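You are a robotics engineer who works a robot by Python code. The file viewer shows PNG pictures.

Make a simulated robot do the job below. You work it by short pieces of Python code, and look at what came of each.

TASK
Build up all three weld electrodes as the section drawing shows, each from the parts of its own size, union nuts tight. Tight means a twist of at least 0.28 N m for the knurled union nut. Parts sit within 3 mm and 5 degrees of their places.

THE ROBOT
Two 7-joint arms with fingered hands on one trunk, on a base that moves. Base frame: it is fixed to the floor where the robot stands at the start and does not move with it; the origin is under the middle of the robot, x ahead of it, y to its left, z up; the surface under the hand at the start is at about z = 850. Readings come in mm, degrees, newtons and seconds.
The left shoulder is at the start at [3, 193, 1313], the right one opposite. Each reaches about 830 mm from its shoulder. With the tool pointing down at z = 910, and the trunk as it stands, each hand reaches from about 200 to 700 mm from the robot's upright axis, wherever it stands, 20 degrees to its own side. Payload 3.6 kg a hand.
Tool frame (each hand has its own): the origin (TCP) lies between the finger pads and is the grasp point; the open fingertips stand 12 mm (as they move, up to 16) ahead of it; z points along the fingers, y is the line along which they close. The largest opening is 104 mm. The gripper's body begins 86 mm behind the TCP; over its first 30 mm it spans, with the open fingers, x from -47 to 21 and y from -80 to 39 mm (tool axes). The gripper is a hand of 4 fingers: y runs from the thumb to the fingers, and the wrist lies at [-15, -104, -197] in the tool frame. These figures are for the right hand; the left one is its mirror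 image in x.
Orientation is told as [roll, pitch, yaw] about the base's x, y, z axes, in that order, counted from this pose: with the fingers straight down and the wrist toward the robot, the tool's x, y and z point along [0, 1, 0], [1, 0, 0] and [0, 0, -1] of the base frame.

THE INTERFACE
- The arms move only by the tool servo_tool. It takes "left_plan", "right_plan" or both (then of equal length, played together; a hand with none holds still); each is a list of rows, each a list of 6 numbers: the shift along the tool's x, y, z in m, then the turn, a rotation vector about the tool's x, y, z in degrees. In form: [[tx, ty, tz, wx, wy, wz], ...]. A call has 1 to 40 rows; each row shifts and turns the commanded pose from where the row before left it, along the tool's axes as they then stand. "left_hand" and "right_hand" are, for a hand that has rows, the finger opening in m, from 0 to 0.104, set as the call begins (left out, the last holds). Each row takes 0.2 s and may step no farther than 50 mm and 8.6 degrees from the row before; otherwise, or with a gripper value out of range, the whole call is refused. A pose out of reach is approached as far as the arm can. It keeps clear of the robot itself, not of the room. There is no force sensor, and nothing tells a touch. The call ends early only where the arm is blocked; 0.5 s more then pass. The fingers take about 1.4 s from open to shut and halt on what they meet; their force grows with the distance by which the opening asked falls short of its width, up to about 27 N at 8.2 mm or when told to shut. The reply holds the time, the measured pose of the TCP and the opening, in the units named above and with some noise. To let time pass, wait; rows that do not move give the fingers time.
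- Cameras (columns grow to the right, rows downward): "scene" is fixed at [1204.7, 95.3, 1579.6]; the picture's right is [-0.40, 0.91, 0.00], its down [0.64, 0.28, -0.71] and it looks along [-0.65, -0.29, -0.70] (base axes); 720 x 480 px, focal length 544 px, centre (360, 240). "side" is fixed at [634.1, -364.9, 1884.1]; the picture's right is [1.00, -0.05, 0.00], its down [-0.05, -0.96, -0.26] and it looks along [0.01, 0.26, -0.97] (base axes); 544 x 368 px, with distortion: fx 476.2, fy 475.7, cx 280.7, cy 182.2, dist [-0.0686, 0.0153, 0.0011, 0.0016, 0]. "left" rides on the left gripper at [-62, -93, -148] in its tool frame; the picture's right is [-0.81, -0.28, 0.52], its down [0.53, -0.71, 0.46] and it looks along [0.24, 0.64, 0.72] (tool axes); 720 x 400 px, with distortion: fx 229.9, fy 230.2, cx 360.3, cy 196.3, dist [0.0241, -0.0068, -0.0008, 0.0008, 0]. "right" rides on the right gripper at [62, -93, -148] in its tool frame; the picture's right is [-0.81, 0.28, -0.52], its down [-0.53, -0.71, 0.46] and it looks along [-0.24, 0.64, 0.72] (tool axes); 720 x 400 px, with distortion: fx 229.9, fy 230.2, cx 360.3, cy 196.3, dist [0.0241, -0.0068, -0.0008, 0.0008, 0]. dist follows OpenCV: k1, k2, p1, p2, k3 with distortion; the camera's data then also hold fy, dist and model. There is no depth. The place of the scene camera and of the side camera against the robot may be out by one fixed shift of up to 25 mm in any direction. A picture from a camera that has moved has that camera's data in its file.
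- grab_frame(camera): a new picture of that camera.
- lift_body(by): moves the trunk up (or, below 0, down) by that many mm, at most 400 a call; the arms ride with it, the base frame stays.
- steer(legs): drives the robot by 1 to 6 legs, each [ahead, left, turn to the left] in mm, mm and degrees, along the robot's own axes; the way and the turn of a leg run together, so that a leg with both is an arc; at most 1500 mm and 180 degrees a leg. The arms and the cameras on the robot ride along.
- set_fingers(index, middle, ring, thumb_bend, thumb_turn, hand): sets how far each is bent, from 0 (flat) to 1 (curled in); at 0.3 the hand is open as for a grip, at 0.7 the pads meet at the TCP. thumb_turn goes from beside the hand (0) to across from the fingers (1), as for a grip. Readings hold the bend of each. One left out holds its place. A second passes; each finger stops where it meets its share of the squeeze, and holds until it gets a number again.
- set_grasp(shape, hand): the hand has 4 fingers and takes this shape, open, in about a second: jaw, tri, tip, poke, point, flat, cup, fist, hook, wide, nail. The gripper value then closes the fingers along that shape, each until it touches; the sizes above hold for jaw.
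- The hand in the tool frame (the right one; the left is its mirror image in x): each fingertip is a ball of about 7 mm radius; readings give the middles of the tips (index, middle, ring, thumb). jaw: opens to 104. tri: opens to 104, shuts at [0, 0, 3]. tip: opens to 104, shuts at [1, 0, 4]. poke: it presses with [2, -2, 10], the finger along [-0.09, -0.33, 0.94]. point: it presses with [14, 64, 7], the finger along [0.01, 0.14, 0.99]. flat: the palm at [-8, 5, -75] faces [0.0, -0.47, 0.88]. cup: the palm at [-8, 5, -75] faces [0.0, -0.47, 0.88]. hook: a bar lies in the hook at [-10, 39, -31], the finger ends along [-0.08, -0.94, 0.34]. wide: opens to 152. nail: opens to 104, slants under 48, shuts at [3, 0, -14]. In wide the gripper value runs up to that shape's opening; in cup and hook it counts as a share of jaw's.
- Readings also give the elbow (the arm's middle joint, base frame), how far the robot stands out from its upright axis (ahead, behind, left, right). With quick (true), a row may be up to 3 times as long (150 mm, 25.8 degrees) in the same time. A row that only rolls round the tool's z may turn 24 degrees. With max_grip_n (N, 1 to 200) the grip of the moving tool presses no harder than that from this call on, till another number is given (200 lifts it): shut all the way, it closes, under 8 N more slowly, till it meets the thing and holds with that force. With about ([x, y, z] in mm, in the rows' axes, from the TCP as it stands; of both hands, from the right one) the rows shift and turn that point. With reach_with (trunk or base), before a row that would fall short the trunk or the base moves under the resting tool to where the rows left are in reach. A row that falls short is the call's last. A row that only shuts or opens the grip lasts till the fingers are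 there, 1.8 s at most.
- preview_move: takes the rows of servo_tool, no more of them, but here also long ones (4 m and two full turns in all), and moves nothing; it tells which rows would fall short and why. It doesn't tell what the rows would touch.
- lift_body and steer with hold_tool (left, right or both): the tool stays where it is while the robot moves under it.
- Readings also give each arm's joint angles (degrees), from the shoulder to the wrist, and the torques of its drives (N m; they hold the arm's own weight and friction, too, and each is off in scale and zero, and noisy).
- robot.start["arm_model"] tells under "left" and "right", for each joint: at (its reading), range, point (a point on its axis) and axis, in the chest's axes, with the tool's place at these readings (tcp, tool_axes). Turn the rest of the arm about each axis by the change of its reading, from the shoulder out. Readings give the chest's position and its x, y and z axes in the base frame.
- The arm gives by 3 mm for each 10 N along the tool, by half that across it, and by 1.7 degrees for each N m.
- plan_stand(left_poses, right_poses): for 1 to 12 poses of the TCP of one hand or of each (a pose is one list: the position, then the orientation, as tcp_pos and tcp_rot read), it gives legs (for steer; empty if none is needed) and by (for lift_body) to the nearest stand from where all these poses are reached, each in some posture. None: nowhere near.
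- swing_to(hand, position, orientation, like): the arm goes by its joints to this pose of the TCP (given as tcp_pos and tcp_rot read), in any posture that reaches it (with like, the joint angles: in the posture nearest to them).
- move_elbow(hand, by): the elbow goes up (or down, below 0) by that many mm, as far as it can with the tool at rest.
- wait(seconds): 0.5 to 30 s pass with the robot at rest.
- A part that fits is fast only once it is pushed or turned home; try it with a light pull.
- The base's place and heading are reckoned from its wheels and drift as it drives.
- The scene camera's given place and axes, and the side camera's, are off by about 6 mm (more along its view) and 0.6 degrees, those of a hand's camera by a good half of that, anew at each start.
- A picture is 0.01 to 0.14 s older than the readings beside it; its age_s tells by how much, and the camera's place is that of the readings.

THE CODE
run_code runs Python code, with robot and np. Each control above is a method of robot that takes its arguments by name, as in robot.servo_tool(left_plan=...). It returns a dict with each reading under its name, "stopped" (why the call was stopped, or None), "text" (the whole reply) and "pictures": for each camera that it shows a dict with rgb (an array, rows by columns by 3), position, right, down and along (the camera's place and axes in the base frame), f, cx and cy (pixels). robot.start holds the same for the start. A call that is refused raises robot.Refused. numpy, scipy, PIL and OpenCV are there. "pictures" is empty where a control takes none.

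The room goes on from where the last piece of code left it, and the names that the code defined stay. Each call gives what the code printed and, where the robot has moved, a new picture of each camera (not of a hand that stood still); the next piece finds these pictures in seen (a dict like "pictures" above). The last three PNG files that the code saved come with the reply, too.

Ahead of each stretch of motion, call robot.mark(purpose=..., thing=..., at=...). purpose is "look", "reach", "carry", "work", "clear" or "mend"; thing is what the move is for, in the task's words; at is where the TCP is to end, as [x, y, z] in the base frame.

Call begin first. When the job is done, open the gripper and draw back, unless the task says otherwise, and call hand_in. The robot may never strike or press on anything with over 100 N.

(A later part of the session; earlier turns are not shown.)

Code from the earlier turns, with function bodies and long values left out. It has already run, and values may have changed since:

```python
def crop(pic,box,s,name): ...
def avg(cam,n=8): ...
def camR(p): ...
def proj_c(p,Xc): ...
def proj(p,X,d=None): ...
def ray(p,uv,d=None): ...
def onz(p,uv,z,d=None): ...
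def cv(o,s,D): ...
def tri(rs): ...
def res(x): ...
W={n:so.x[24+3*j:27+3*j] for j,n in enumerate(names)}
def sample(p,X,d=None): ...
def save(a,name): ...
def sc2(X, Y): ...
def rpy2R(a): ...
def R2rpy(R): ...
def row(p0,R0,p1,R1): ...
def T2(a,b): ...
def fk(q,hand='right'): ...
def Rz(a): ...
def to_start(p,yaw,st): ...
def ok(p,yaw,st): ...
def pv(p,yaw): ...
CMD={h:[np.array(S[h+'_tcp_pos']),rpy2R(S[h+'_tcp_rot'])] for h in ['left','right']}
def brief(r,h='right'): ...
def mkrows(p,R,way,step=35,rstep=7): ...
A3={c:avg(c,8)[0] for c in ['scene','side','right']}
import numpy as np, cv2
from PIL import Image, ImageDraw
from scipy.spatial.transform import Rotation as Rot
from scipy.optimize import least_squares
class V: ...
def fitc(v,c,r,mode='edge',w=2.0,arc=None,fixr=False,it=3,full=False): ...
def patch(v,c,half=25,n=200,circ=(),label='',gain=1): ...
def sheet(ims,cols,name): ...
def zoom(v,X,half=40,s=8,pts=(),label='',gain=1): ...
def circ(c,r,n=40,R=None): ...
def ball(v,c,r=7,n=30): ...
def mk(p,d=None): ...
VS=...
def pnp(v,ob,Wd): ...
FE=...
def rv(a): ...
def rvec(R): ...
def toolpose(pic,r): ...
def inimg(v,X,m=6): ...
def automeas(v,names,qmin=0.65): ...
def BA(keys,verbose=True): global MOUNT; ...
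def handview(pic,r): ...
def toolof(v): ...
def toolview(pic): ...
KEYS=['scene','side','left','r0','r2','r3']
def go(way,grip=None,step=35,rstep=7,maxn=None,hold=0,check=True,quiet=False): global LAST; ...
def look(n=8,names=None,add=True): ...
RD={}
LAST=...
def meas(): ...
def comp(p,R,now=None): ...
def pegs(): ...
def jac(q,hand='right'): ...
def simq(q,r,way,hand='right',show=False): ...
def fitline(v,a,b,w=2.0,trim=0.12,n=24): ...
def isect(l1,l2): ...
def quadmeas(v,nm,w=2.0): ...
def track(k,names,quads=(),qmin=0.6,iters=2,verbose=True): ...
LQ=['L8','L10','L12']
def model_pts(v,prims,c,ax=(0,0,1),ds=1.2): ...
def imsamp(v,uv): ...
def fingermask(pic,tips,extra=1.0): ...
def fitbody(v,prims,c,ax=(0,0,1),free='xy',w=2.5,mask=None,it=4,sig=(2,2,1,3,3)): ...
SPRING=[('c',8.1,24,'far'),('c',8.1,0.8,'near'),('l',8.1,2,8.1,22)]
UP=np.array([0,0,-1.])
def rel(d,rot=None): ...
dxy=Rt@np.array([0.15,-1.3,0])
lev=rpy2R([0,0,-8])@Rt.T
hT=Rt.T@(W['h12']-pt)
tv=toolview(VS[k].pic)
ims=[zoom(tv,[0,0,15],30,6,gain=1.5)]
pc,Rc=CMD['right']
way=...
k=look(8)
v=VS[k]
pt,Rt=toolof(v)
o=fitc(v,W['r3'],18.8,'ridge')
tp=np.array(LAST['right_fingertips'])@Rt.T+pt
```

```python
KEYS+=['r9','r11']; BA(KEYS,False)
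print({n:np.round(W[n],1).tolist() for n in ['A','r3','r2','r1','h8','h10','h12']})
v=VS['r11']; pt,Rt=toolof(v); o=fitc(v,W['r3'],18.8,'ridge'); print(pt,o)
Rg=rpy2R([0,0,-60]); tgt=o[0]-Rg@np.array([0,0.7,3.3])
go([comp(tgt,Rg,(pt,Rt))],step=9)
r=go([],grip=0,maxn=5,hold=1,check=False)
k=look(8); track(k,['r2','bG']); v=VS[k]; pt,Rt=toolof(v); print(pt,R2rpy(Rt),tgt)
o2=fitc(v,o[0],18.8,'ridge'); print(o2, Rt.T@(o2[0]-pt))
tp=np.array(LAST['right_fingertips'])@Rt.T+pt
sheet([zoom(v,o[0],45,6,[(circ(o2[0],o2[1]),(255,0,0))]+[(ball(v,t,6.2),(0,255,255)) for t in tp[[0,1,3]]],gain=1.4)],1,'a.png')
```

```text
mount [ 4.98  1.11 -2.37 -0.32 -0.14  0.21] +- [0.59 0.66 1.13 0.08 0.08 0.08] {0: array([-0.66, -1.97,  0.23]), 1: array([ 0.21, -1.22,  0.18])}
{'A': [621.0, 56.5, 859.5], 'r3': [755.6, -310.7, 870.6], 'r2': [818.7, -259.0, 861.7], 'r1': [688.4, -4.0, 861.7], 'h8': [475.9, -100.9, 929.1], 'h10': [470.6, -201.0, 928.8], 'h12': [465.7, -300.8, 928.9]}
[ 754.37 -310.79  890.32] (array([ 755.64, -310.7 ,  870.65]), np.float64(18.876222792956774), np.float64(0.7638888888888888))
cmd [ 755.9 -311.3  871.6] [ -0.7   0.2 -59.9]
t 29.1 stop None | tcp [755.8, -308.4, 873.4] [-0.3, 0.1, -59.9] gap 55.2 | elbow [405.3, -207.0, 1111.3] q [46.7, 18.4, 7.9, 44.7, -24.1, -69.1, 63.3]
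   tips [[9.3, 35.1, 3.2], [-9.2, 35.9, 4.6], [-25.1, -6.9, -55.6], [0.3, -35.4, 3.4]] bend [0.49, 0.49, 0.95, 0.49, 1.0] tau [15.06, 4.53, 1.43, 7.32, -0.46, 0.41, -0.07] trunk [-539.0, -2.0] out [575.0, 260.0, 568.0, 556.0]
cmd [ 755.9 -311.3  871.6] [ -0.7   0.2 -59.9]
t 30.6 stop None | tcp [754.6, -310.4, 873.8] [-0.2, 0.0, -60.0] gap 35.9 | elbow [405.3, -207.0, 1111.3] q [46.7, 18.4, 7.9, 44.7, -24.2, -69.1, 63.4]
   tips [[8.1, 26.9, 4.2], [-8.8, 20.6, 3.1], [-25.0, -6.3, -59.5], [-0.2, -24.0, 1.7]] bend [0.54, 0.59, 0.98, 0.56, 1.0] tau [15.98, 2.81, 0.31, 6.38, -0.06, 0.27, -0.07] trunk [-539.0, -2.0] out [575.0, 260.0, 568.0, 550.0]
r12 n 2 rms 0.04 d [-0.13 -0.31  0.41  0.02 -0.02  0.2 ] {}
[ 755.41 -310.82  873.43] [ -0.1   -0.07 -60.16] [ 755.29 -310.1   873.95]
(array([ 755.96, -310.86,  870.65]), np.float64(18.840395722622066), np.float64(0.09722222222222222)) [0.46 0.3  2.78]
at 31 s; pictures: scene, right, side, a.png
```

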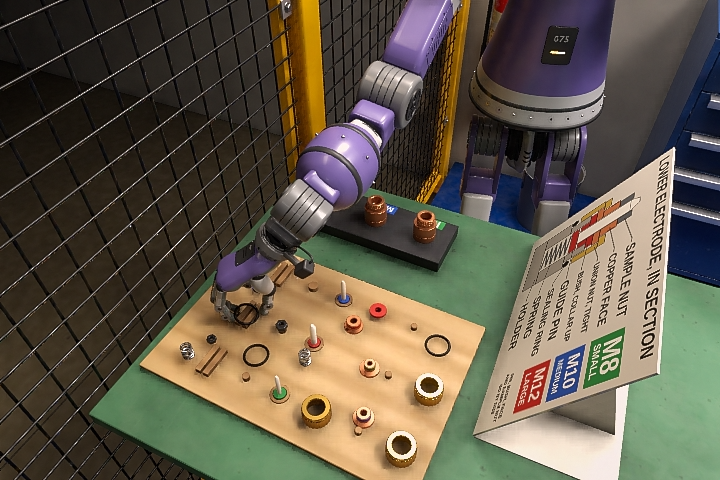

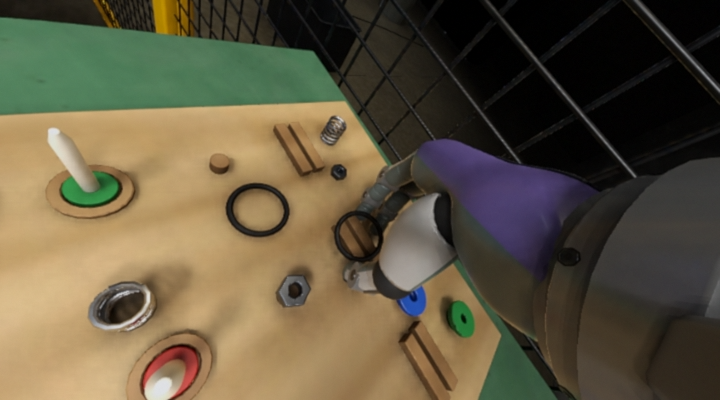

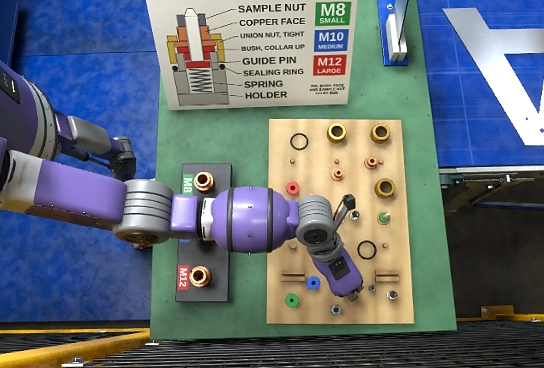

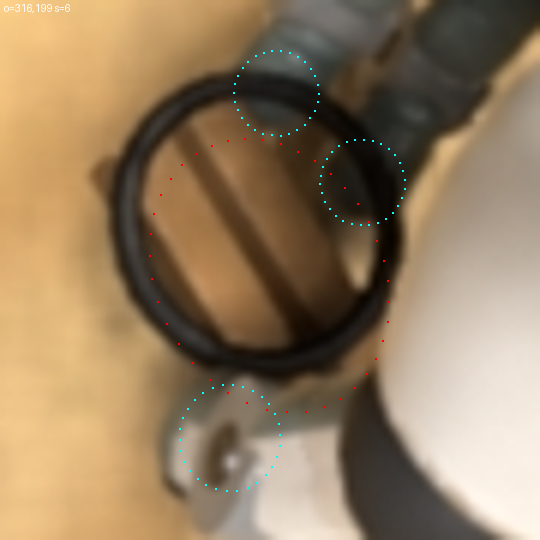

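```python
lib5=r'''
def fitring(views,c,ax=(0,0,1),r=18.85,w=4,masks=None,it=6,sig=(5,5,5,20,20),cord=2.2):
    c0=np.array(c,float); ax0=np.array(ax,float); x=np.zeros(5); a=np.radians(np.arange(0,360,5.))
    def pts(x):
        n=Rot.from_rotvec(np.radians([x[3],x[4],0])).apply(ax0); e1=np.cross([0,1,0],n); e1/=np.linalg.norm(e1); e2=np.cross(n,e1)
        return c0+x[:3]+r*(np.outer(np.cos(a),e1)+np.outer(np.sin(a),e2)),-np.outer(np.sin(a),e1)+np.outer(np.cos(a),e2),n
    for k in range(it):
        D=[]
        for i,v in enumerate(views):
            P,T,_=pts(x); uv=v.proj(P); t=v.proj(P+T*0.1)-uv; t/=np.linalg.norm(t,axis=1)[:,None]; n=np.stack([-t[:,1],t[:,0]],-1)
            hw=np.linalg.norm(v.proj(ball(v,P[0],cord,8))-uv[0],axis=1).mean(); ww=max(w*hw/2.6,1.0)
            o=np.arange(-ww,ww+1e-6,0.1); U=uv[:,None,:]+n[:,None,:]*o[None,:,None]
            L=lambda s: np.log(np.clip(imsamp(v,U+n[:,None,:]*s).mean(-1),0,255)+25)
            d=min(0.9,hw*0.7); g1=L(hw+d)-L(hw-d); g2=L(-hw-d)-L(-hw+d); g=np.sqrt(np.clip(g1,0,None))+np.sqrt(np.clip(g2,0,None))
            j=g.argmax(1); gm=g.max(1); okk=(j>0)&(j<len(o)-1)&(gm>0.6)
            if masks and masks[i] is not None:
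                q=np.clip((uv*4).astype(int),0,[2879,1599]); okk&=masks[i][q[:,1],q[:,0]]==0
            D.append((v,uv+n*o[j][:,None],n,okk,np.clip(gm/1.4,0,1)**2))
        f=lambda y: np.r_[np.concatenate([(((v.proj(pts(y)[0])-E)*n).sum(1)*wt)[okk]/0.3 for v,E,n,okk,wt in D]),y/np.array(sig)]
        so=least_squares(f,x,loss='cauchy'); x=so.x; w=max(1.5,w*0.75)
    P,_,n=pts(x); return dict(c=c0+x[:3],ax=n,P=P,n=[int(d[3].sum()) for d in D],rms=float(np.median(np.abs(so.fun[:-5]))*0.3))
def fixed(cam,n=4):
    p,_=avg(cam,n); p.pop('all'); return V(p,VS[cam].R,VS[cam].t)
'''
open('lib5.py','w').write(lib5); exec(lib5)
vs=fixed('scene'); 
c0=v.onz((316+258/6,199+222/6),o[0][2]+3)
fr=fitring([v,vs],c0,Rot.from_rotvec(Rt[:,0]*np.radians(-10)).apply([0,0,1]) if False else [0,0,1],w=5,it=8)
print(fr['c'],fr['ax'],fr['n'],fr['rms'],'tool',Rt.T@(fr['c']-pt),Rt.T@fr['ax'])
sheet([zoom(v,o[0],45,6,[(fr['P'],(255,0,0))],gain=1.6),zoom(vs,o[0],27,10,[(fr['P'],(255,0,0))]+[(ball(vs,t,6.2),(0,255,255)) for t in tp[[0,1,3]]],gain=1.3)],2,'a.png')
```

```text
[ 762.58 -311.04  874.34] [0.   0.21 0.98] [72, 68] 0.13106757826634888 tool [ 6.1   3.76 -0.92] [ 0.11 -0.18 -0.98]
at 31 s; pictures: a.png
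```

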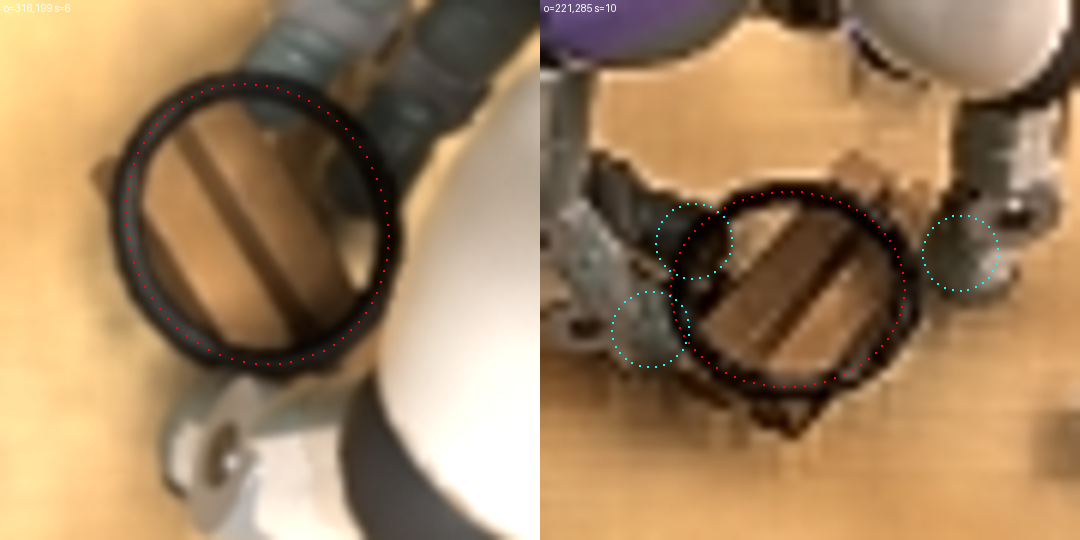

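```python
robot.mark(purpose='mend',thing='sealing ring',at=pt.tolist())
go([],grip=58,hold=1,check=False)
k=look(8); track(k,['r2','bG']); v=VS[k]; pt,Rt=toolof(v); vs=fixed('scene')
fr=fitring([v,vs],[760,-310,871],w=6,it=8)
print(fr['c'],fr['ax'],fr['n'],fr['rms'],'tool',Rt.T@(fr['c']-pt),Rt.T@fr['ax'])
tp=np.array(LAST['right_fingertips'])@Rt.T+pt
sheet([zoom(v,o[0],45,6,[(fr['P'],(255,0,0))]+[(ball(v,t,6.2),(0,255,255)) for t in tp[[0,1,3]]],gain=1.6),zoom(vs,o[0],30,9,[(fr['P'],(255,0,0))]+[(ball(vs,t,6.2),(0,255,255)) for t in tp[[0,1,3]]],gain=1.3)],2,'a.png')
```

```text
cmd [ 755.9 -311.3  871.6] [ -0.7   0.2 -59.9]
t 31.6 stop None | tcp [755.8, -309.7, 872.6] [-0.3, 0.1, -60.0] gap 58.1 | elbow [403.6, -208.3, 1106.6] q [46.6, 18.4, 7.9, 44.8, -24.1, -69.1, 63.3]
   tips [[9.6, 36.0, 3.9], [-9.0, 36.7, 4.0], [-24.8, -7.1, -55.4], [0.5, -36.7, 3.5]] bend [0.47, 0.47, 0.95, 0.47, 1.0] tau [14.6, 4.86, 0.74, 6.57, -0.54, 0.33, -0.07] trunk [-539.0, -2.0] out [575.0, 260.0, 568.0, 557.0]
r13 n 2 rms 0.04 d [ 0.   -0.38 -0.56 -0.02  0.03  0.12] {}
[ 763.17 -307.72  871.83] [-0.01 -0.04  1.  ] [72, 68] 0.17305357965966076 tool [7.51 2.16 1.28] [-0.03  0.03 -1.  ]
at 32 s; pictures: scene, right, side, a.png
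```

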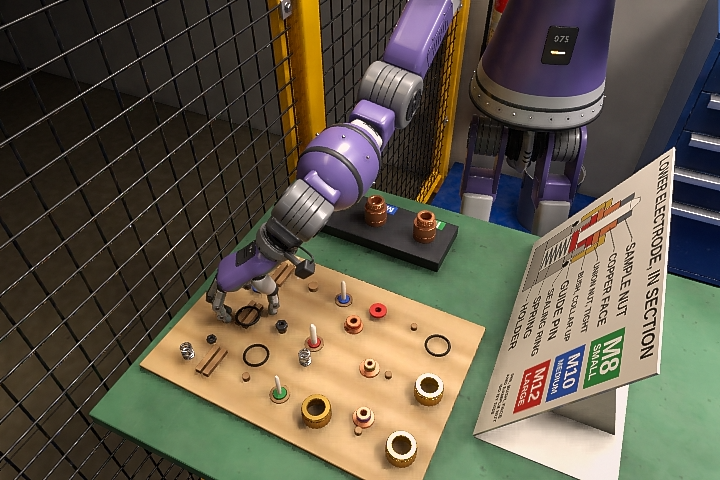

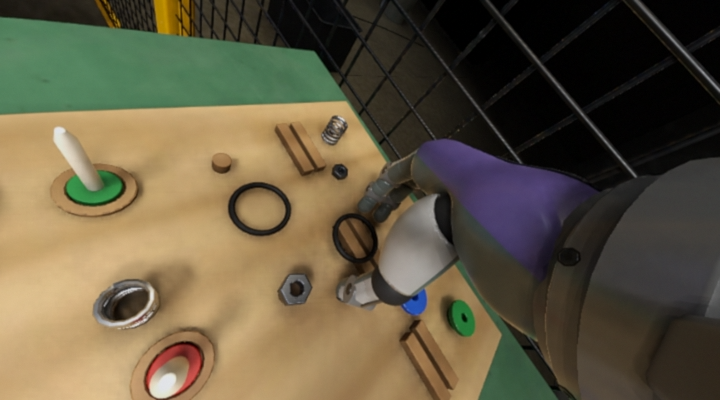

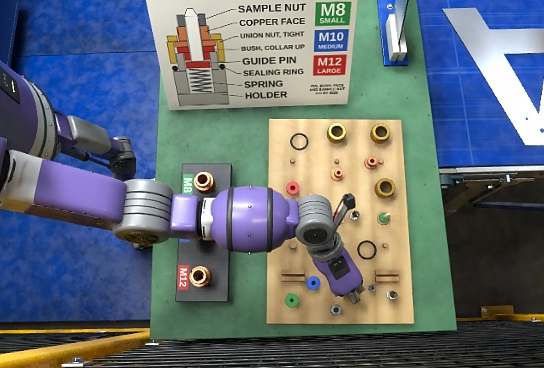

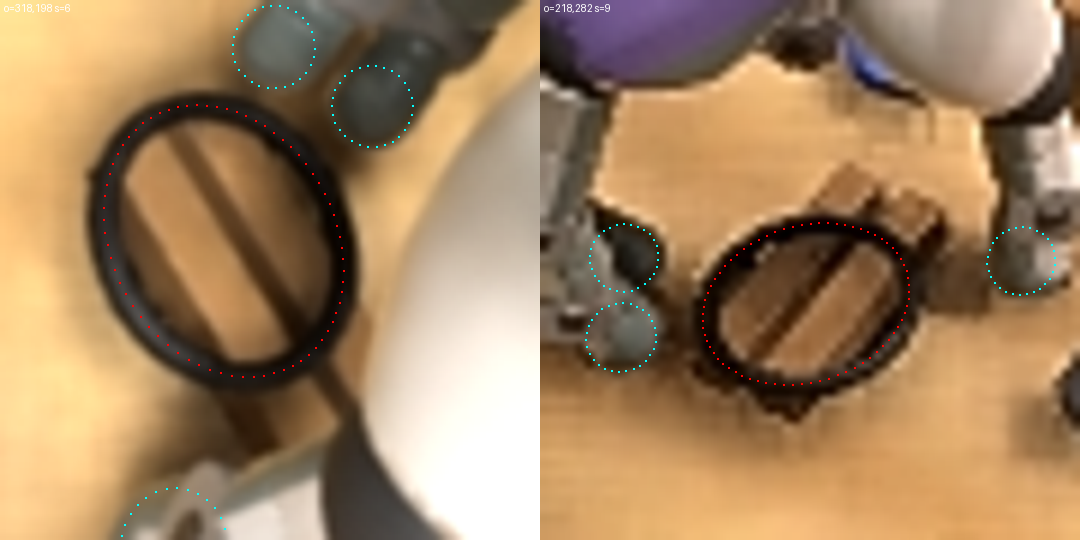

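```python
Rg=rpy2R([0,0,-60]); tgt=np.r_[fr['c'][:2],871.4]-Rg@np.array([0,0.7,4.6]); print(tgt,pt)
go([comp(tgt,Rg,(pt,Rt))],step=6,grip=49)
r=go([],grip=0,maxn=3,hold=1,check=False)
k=look(8); track(k,['r2','bG']); v=VS[k]; pt,Rt=toolof(v); vs=fixed('scene')
fr=fitring([v,vs],fr['c'],w=5,it=8)
print(fr['c'],fr['ax'],fr['n'],fr['rms'],'tool',Rt.T@(fr['c']-pt),Rt.T@fr['ax'])
tp=np.array(LAST['right_fingertips'])@Rt.T+pt
sheet([zoom(v,fr['c'],40,6,[(fr['P'],(255,0,0))]+[(ball(v,t,6.2),(0,255,255)) for t in tp[[0,1,3]]],gain=1.6),zoom(vs,fr['c'],27,9,[(fr['P'],(255,0,0))]+[(ball(vs,t,6.2),(0,255,255)) for t in tp[[0,1,3]]],gain=1.3)],2,'a.png')
```

```text
[ 762.82 -307.12  876.  ] [ 755.58 -309.59  873.14]
cmd [ 763.2 -308.8  874.5] [ -0.4   0.1 -59.8]
t 32.4 stop None | tcp [760.7, -307.3, 876.4] [0.2, 0.0, -59.9] gap 49.5 | elbow [408.6, -203.9, 1114.6] q [48.3, 18.4, 7.7, 42.6, -24.4, -68.3, 63.7]
   tips [[8.8, 31.5, 4.4], [-8.4, 32.0, 3.9], [-24.1, -7.2, -55.9], [0.3, -32.1, 3.7]] bend [0.51, 0.51, 0.95, 0.51, 1.0] tau [15.79, 4.47, 0.93, 6.21, -0.54, 0.44, 0.02] trunk [-539.0, -2.0] out [581.0, 260.0, 568.0, 554.0]
cmd [ 763.2 -308.8  874.5] [ -0.4   0.1 -59.8]
t 33.5 stop None | tcp [761.1, -307.1, 876.5] [0.2, 0.0, -59.9] gap 38.2 | elbow [408.6, -203.9, 1114.6] q [48.5, 18.3, 7.6, 42.4, -24.4, -68.2, 63.8]
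   tips [[9.0, 25.1, 4.3], [-9.0, 25.7, 3.9], [-25.0, -6.8, -56.7], [0.1, -25.8, 3.0]] bend [0.56, 0.57, 0.96, 0.55, 1.0] tau [14.76, 3.73, 0.98, 5.95, -0.42, 0.21, -0.08] trunk [-539.0, -2.0] out [581.0, 260.0, 568.0, 550.0]
r14 n 2 rms 0.05 d [-0.03 -1.27 -0.42  0.01  0.03  0.19] {}
[ 763.38 -307.62  871.04] [-0.01 -0.    1.  ] [58, 64] 0.1838506490434404 tool [0.48 0.66 6.27] [-0.01 -0.   -1.  ]
at 33 s; pictures: scene, right, side, a.png
```

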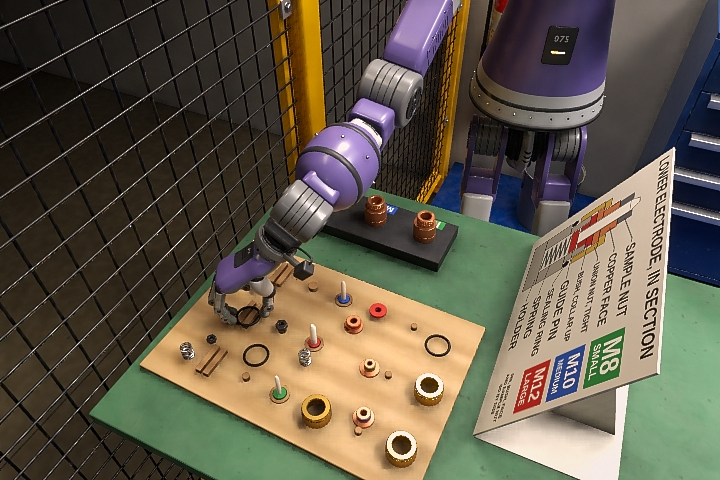

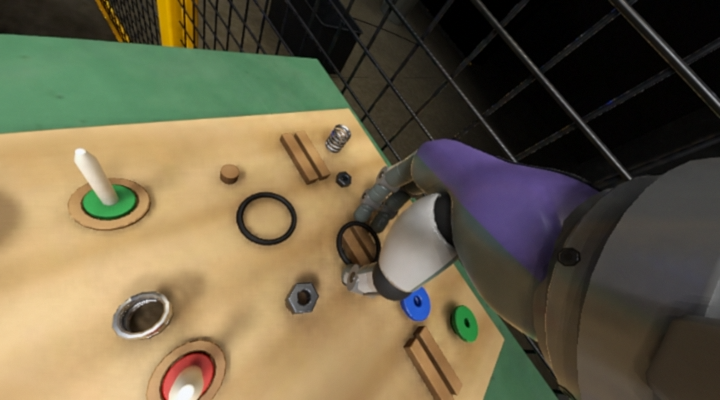

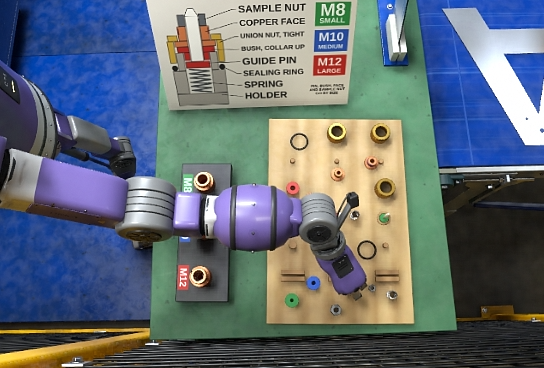

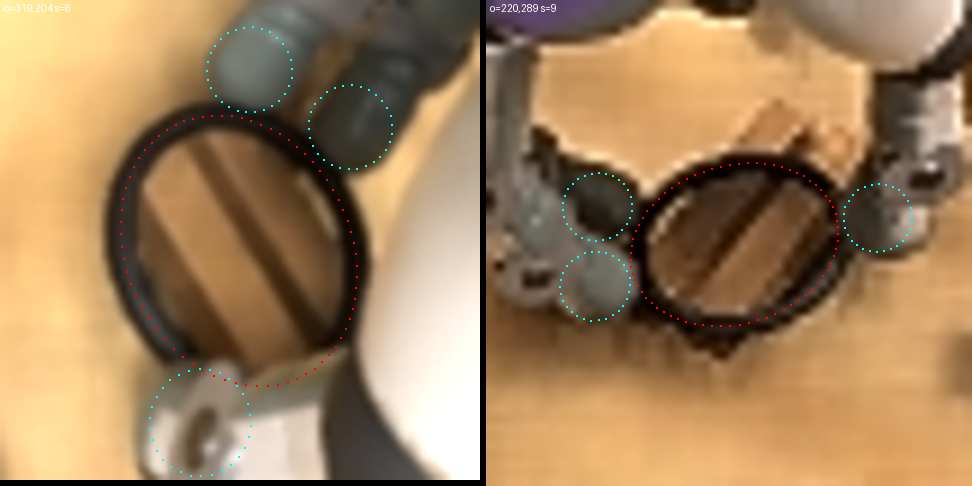

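```python
robot.mark(purpose='carry',thing='sealing ring',at=[466,-301,920])
go([rel([0,0,8])+(4,),rel([-2,0,24])+(8,)])
k=look(8); track(k,['r2','bG']); v=VS[k]; pt,Rt=toolof(v); vs=fixed('scene')
fr=fitring([v,vs],pt+Rt@[0.5,0.7,6.3],w=4,it=6)
print(fr['c'],fr['ax'],fr['n'],fr['rms'],'tool',Rt.T@(fr['c']-pt),Rt.T@fr['ax'])
```

```text
cmd [ 761.2 -308.8  898.5] [ -0.4   0.1 -59.8]
t 35.0 stop None | tcp [759.5, -307.6, 900.6] [0.3, 0.0, -59.9] gap 14.7 | elbow [403.4, -205.5, 1108.6] q [47.0, 18.5, 8.4, 49.6, -23.5, -73.3, 60.9]
   tips [[9.4, 13.3, 3.3], [-9.2, 12.2, 4.2], [-25.0, -6.5, -56.8], [-0.2, -16.6, 3.6]] bend [0.65, 0.65, 0.95, 0.63, 1.0] tau [15.39, 4.59, 1.19, 6.93, -0.49, 0.36, -0.02] trunk [-539.0, -2.0] out [579.0, 260.0, 568.0, 541.0]
r15 n 2 rms 0.04 d [ 0.01 -0.38 -0.23 -0.    0.03  0.11] {}
[ 758.37 -307.31  893.81] [-0.11 -0.07  0.99] [18, 26] 0.15994477355505235 tool [-1.44 -1.53  6.96] [-0.12  0.   -0.99]
at 35 s; pictures: scene, right, side
```

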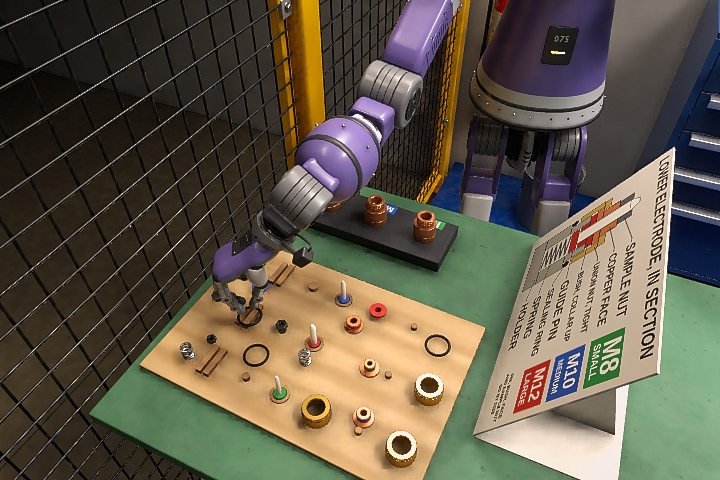

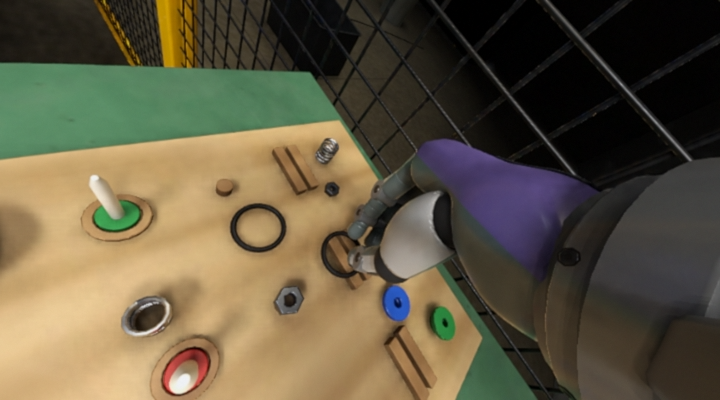

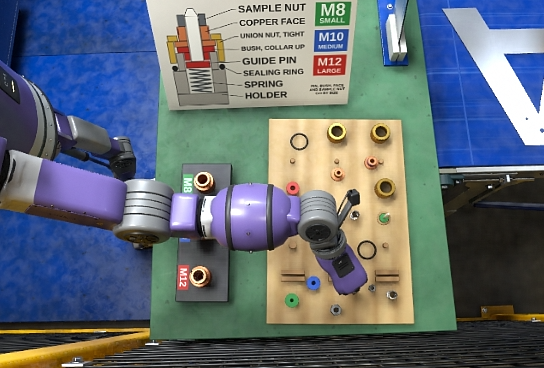

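```python
robot.mark(purpose='mend',thing='sealing ring',at=[763,-307,860])
r=robot.set_grasp(shape='nail',hand='right'); LAST=r; brief(r)
k=look(8); track(k,['r2','bG','bB']); v=VS[k]; pt,Rt=toolof(v); vs=fixed('scene')
fr=fitring([v,vs],[764,-306,871],w=6,it=8)
print(fr['c'],fr['ax'],fr['n'],fr['rms'],'tool',Rt.T@(fr['c']-pt),Rt.T@fr['ax'])
print(robot.preview_move(right_plan=[[0]*6])['text'])
```

```text
t 36.2 stop None | tcp [759.4, -307.6, 900.4] [0.2, 0.0, -59.9] gap 97.2 | elbow [403.4, -205.5, 1108.6] q [47.0, 18.5, 8.4, 49.5, -23.5, -73.3, 60.9]
   tips [[2.1, 55.8, 2.6], [-9.3, -6.4, -43.5], [-25.0, -6.5, -56.8], [0.8, -58.3, 1.7]] bend [0.32, 0.91, 0.95, 0.18, 0.98] tau [15.12, 4.22, 1.06, 7.1, -0.47, 0.4, 0.0] trunk [-539.0, -2.0] out [579.0, 260.0, 568.0, 550.0]
r16 n 3 rms 0.11 d [-0.03 -0.46 -0.39 -0.    0.03  0.17] {}
[ 762.31 -304.83  871.3 ] [-0.01 -0.02  1.  ] [72, 70] 0.1643636897007185 tool [ 3.03 -1.64 29.47] [-0.01  0.02 -1.  ]
every row is in reach
right fingertips at the last pose, as now bent (base frame): [[789.0, -358.0, 894.0], [749.0, -308.0, 942.0], [735.0, -315.0, 953.0], [731.0, -257.0, 895.0]]
at 36 s; pictures: scene, right, side
```

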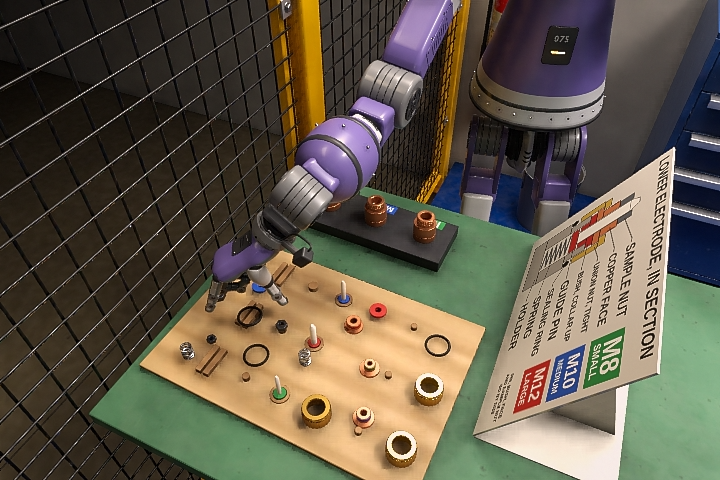

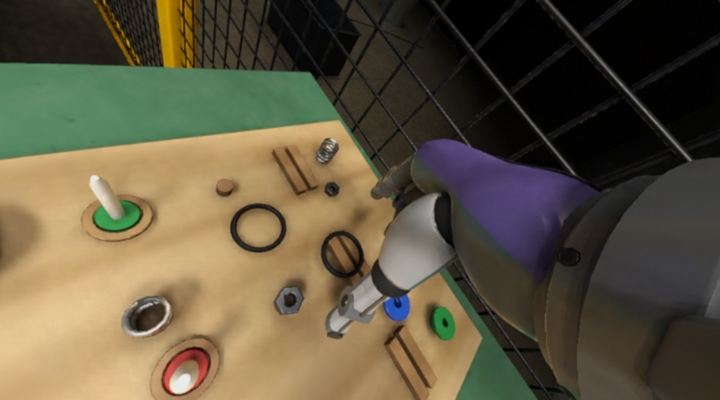

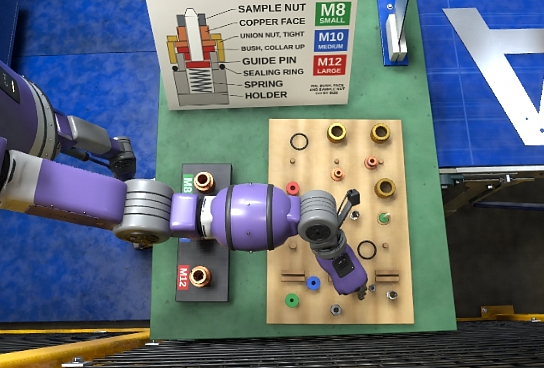

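```python
Rg=rpy2R([0,0,-60]); tgt=fr['c']-Rg@np.array([2,0,20]); print(tgt,pt)
go([comp(tgt,Rg,(pt,Rt))],step=4,grip=48,hold=2)
r=robot.wait(seconds=0.5); LAST=r; brief(r)
k=look(10); track(k,['r2','bG','bB']); v=VS[k]; pt,Rt=toolof(v); vs=fixed('scene',6)
tp=np.array(LAST['right_fingertips'])@Rt.T+pt; print(pt,tp)
sheet([zoom(v,pt,45,7,[(ball(v,t,6.2),(0,255,255)) for t in tp[[0,3]]],gain=1.6),zoom(vs,pt,31.5,10,[(ball(vs,t,6.2),(0,255,255)) for t in tp[[0,3]]],gain=1.3)],2,'a.png')
```

```text
[ 760.58 -305.83  891.3 ] [ 760.37 -307.81  900.75]
cmd [ 761.4 -306.9  889. ] [ -0.7   0.2 -59.8]
t 37.8 stop None | tcp [760.3, -304.3, 891.0] [-0.2, 0.1, -59.9] gap 50.5 | elbow [408.5, -202.4, 1115.5] q [47.8, 18.2, 7.9, 46.4, -24.2, -71.7, 62.1]
   tips [[1.3, 31.3, -11.2], [-8.7, -3.7, -48.0], [-25.0, -6.5, -56.8], [0.6, -31.3, -13.1]] bend [0.59, 0.93, 0.96, 0.39, 1.0] tau [15.5, 4.37, 0.88, 6.59, -0.48, 0.33, 0.01] trunk [-539.0, -2.0] out [582.0, 260.0, 568.0, 550.0]
t 38.3 stop None | tcp [760.3, -304.3, 891.0] [-0.2, 0.1, -59.9] gap 48.6 | elbow [408.5, -202.4, 1115.5] q [47.8, 18.2, 7.9, 46.4, -24.2, -71.7, 62.1]
   tips [[0.9, 31.0, -13.0], [-10.1, -3.9, -47.3], [-25.3, -7.5, -54.3], [1.1, -32.0, -13.9]] bend [0.59, 0.93, 0.95, 0.38, 1.0] tau [15.55, 4.42, 0.77, 6.66, -0.46, 0.36, 0.0] trunk [-539.0, -2.0] out [582.0, 260.0, 568.0, 551.0]
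r17 n 1 rms 0.01 d [ 0.13 -0.16  0.03  0.02  0.02 -0.02] {}
[ 760.52 -305.1   891.2 ] [[ 776.87 -331.46  904.16]
 [ 750.03 -306.72  938.55]
 [ 735.1  -311.2   945.62]
 [ 745.51 -276.83  905.13]]
at 38 s; pictures: scene, right, side, a.png
```

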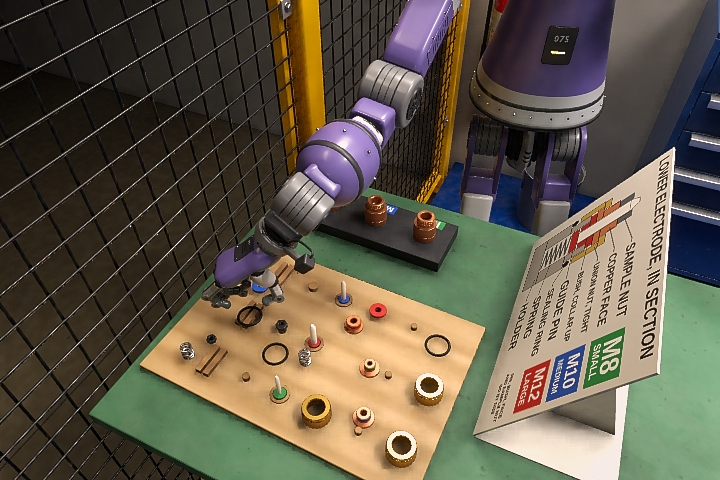

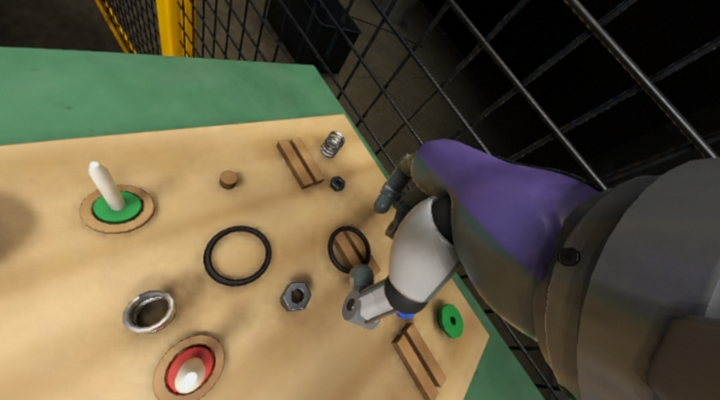

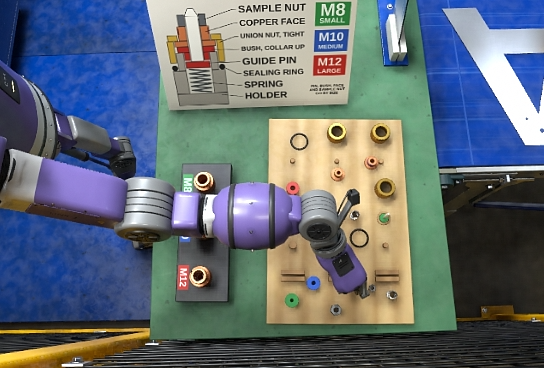

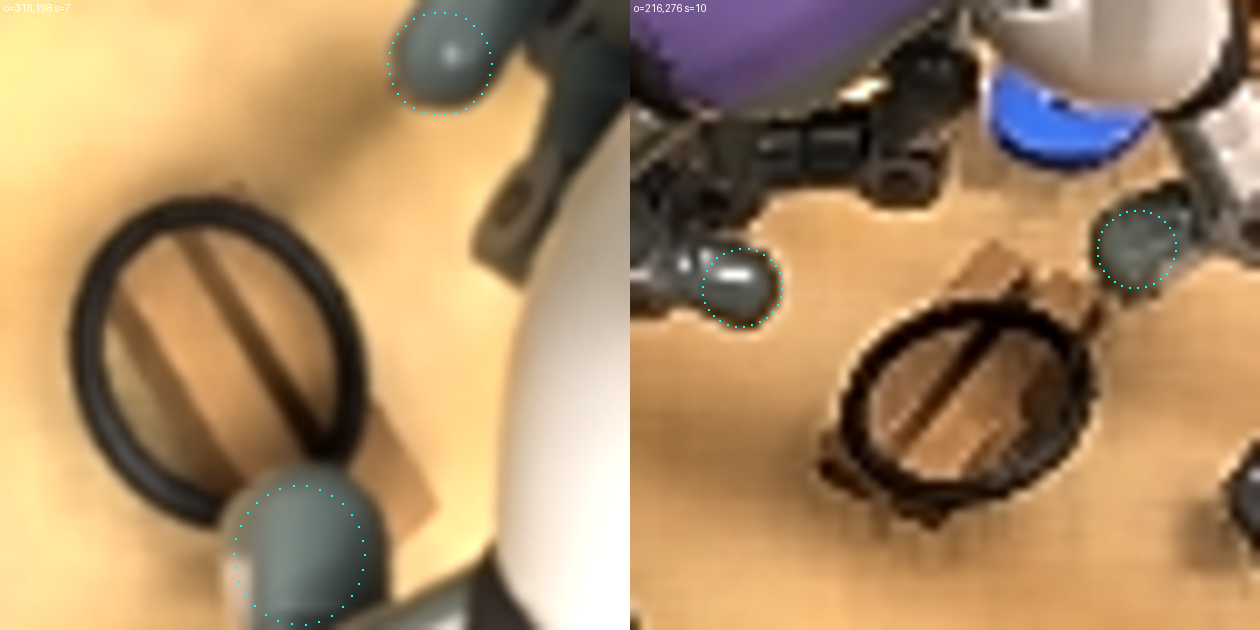

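```python
sd=fixed('side',4)
f2=fitring([v,vs,sd],vs.onz((275,353),861.7),w=5); print(f2['c'],f2['ax'],f2['n'],W['r2'])
d1=np.abs(vs.im-A3['scene']['rgb']).mean(-1); d2=np.abs(sd.im-A3['side']['rgb']).mean(-1)
a=Image.fromarray(np.clip(d1*3,0,255).astype(np.uint8)).crop((130,170,500,480)).resize((740,620)); b=Image.fromarray(np.clip(d2*3,0,255).astype(np.uint8)).crop((160,105,425,335)).resize((530,460))
sheet([a.convert('RGB'),b.convert('RGB')],2,'a.png')
print(LAST['text'])
```

```text
[ 804.74 -232.41  862.69] [-0.   -0.01  1.  ] [72, 72, 72] [ 818.69 -259.03  861.73]
time: 38.3
left_tcp_pos: [403.0, 585.6, 1159.3]
left_tcp_rot: [0.2, -34.9, 39.9]
left_finger_gap: 104.1
left_shape: jaw
left_bend: [0.3, 0.3, 0.3, 0.3, 0.97]
left_fingertips: [[-5.8, 57.3, 2.5], [10.7, 59.0, 4.1], [28.0, 59.3, -0.1], [0.0, -59.1, 1.9]]
left_joint angles: [32.0, 106.0, -47.1, 127.8, 2.6, -49.6, 107.3]
left_joint torques: [6.98, 12.02, 5.6, 0.07, -0.58, -0.27, 0.28]
left_elbow: [-20.9, 500.6, 1383.1]
right_tcp_pos: [760.3, -304.3, 891.0]
right_tcp_rot: [-0.2, 0.1, -59.9]
right_finger_gap: 48.6
right_shape: nail
right_bend: [0.59, 0.93, 0.95, 0.38, 1.0]
right_fingertips: [[0.9, 31.0, -13.0], [-10.1, -3.9, -47.3], [-25.3, -7.5, -54.3], [1.1, -32.0, -13.9]]
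right_joint angles: [47.8, 18.2, 7.9, 46.4, -24.2, -71.7, 62.1]
right_joint torques: [15.55, 4.42, 0.77, 6.66, -0.46, 0.36, 0.0]
right_elbow: [408.5, -202.4, 1115.5]
trunk travel left (down, up): [-539.0, -2.0]
robot x, y, heading: [117.3, 24.0, 15.1]
stands out: [582.0, 260.0, 568.0, 551.0]
chest position: [102.0, 16.4, 1316.7]
chest axes: [[0.9596, 0.2604, -0.1067], [-0.2619, 0.9651, 0.0], [0.103, 0.028, 0.9943]]
at 38 s; pictures: a.png
```

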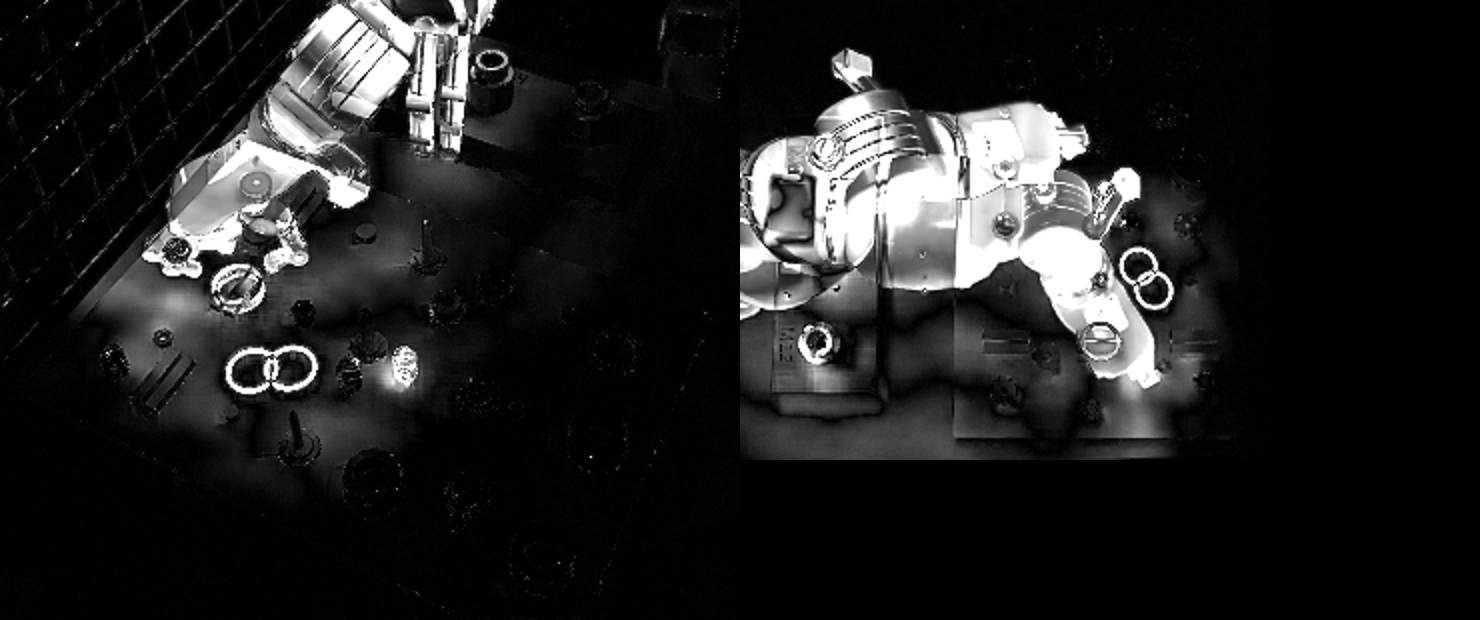

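```python
W['r2b']=f2['c'].copy(); W['r2b'][2]=W['r1'][2]; FE['r2b']=FE['r2']
W['r2b']=fitc(sd,W['r2b'],18.8,'ridge')[0]; print(W['r2b'])
k='r17'; VS[k]=handview(VS[k].pic,RD[k]); track(k,['r2b','bG'])
c=np.array([757,-310,868.6])
ims=[patch(VS[kk],c,40,400,[],kk,gain=1.3) for kk in ['r11','r16','r17']]
for im in ims:
    d=ImageDraw.Draw(im)
    for i in range(0,400,50): d.line([i,390,i,400],fill=(255,255,255)); d.line([0,i,10,i],fill=(255,255,255))
tv=toolview(VS['r16'].pic); t16=np.array(RD['r16']['right_fingertips'])
ims+=[zoom(tv,t16[3],25,8,[(ball(tv,t16[3],7),(255,0,0))],gain=1.3),zoom(tv,t16[0],20,10,[(ball(tv,t16[0],7),(255,0,0))],gain=2)]
tv=toolview(VS['r17'].pic); t17=np.array(RD['r17']['right_fingertips']); ims+=[zoom(tv,t17[3]+[0,-8,-3],40,5,[(ball(tv,t17[3],7),(255,0,0))],gain=1.3)]
sheet(ims,3,'a.png')
```

```text
[ 804.54 -232.5   861.71]
r17 n 1 rms 0.01 d [ 0.13 -0.16  0.03  0.02  0.02 -0.02] {}
at 38 s; pictures: a.png
```

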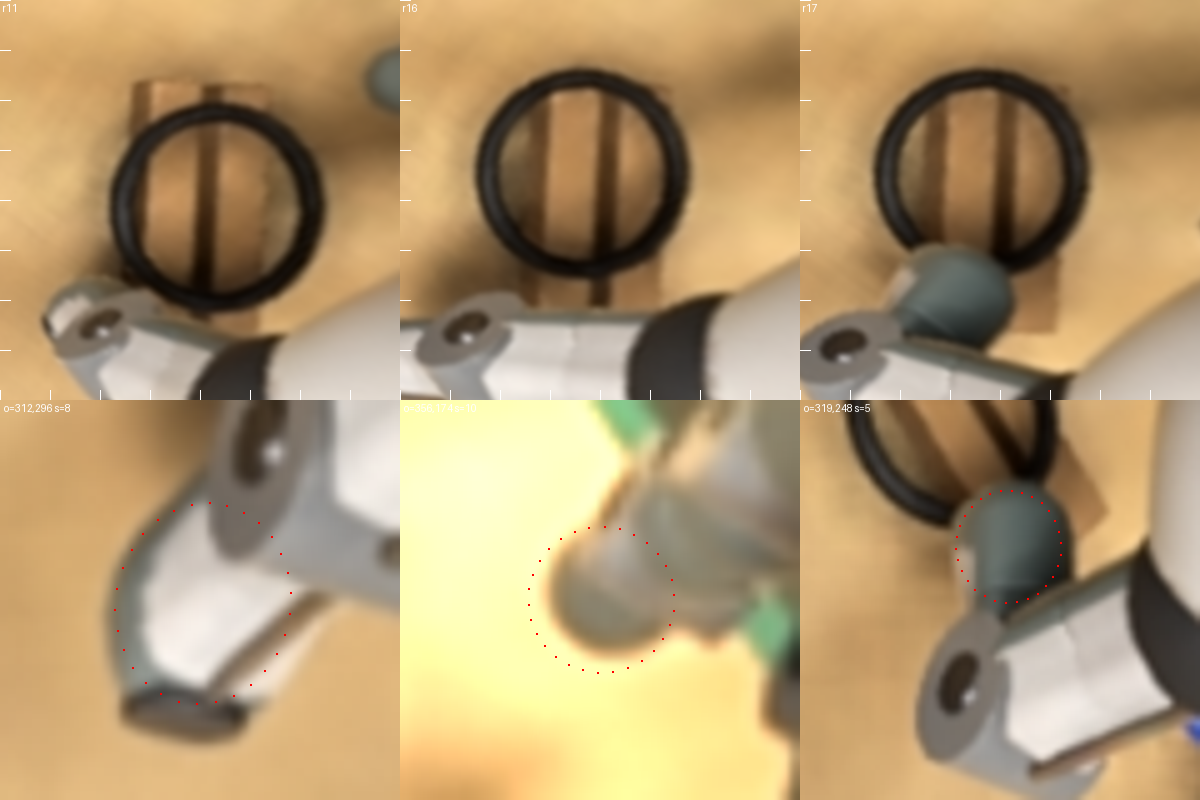

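```python
v=VS['r17']; pt,Rt=toolof(v); vs=fixed('scene'); fr=fitring([v,vs],[762.3,-304.8,871],w=3,masks=[None,None]); print(fr['c'])
cr=np.r_[fr['c'][:2],870.8]
Rg=rpy2R([0,0,-3]); tgt=cr-Rg@np.array([1,-0.3,-8.6]); print(tgt)
go([(np.r_[tgt[:2],880.],[0,0,-25]),(np.r_[tgt[:2],871.],[0,0,-3])],rstep=8)
k=look(8); track(k,['r2b','fR','fG','fB','u3','u2','u1','bR']); v=VS[k]; pt,Rt=toolof(v); vs=fixed('scene')
fr=fitring([v,vs],cr,w=3); print(pt,R2rpy(Rt),fr['c'],fr['n'],'tool',Rt.T@(fr['c']-pt))
tp=np.array(LAST['right_fingertips'])@Rt.T+pt
sheet([zoom(v,fr['c'],45,6,[(fr['P'],(255,0,0))]+[(ball(v,t,6.2),(0,255,255)) for t in tp[[0,3]]],gain=1.6),zoom(vs,fr['c'],30,9,[(fr['P'],(255,0,0))]+[(ball(vs,t,6.2),(0,255,255)) for t in tp[[0,3]]],gain=1.3)],2,'a.png')
```

```text
[ 762.31 -304.45  871.32]
[ 762.55 -305.47  862.2 ]
cmd [ 762.6 -305.5  871. ] [ 0.  0. -3.]
t 40.4 stop None | tcp [762.3, -305.0, 874.7] [0.1, -0.5, -3.0] gap 49.0 | elbow [369.6, -270.8, 1095.4] q [37.0, 29.3, 6.4, 53.1, 24.1, -52.4, -4.8]
   tips [[1.0, 30.4, -14.2], [-10.1, -3.9, -47.3], [-25.3, -7.5, -54.3], [1.1, -32.0, -13.9]] bend [0.6, 0.93, 0.95, 0.38, 1.0] tau [12.79, 6.79, 3.22, 6.25, 0.12, 0.72, 0.01] trunk [-539.0, -2.0] out [601.0, 260.0, 568.0, 536.0]
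r18 n 2 rms 0.07 d [-0.3  -0.22  0.49  0.09  0.04 -0.31] {}
[ 763.23 -304.57  874.23] [-0.11 -0.59 -2.69] [ 762.9  -304.61  871.81] [65, 63] tool [-0.05 -0.35  2.42]
at 40 s; pictures: scene, right, side, a.png
```

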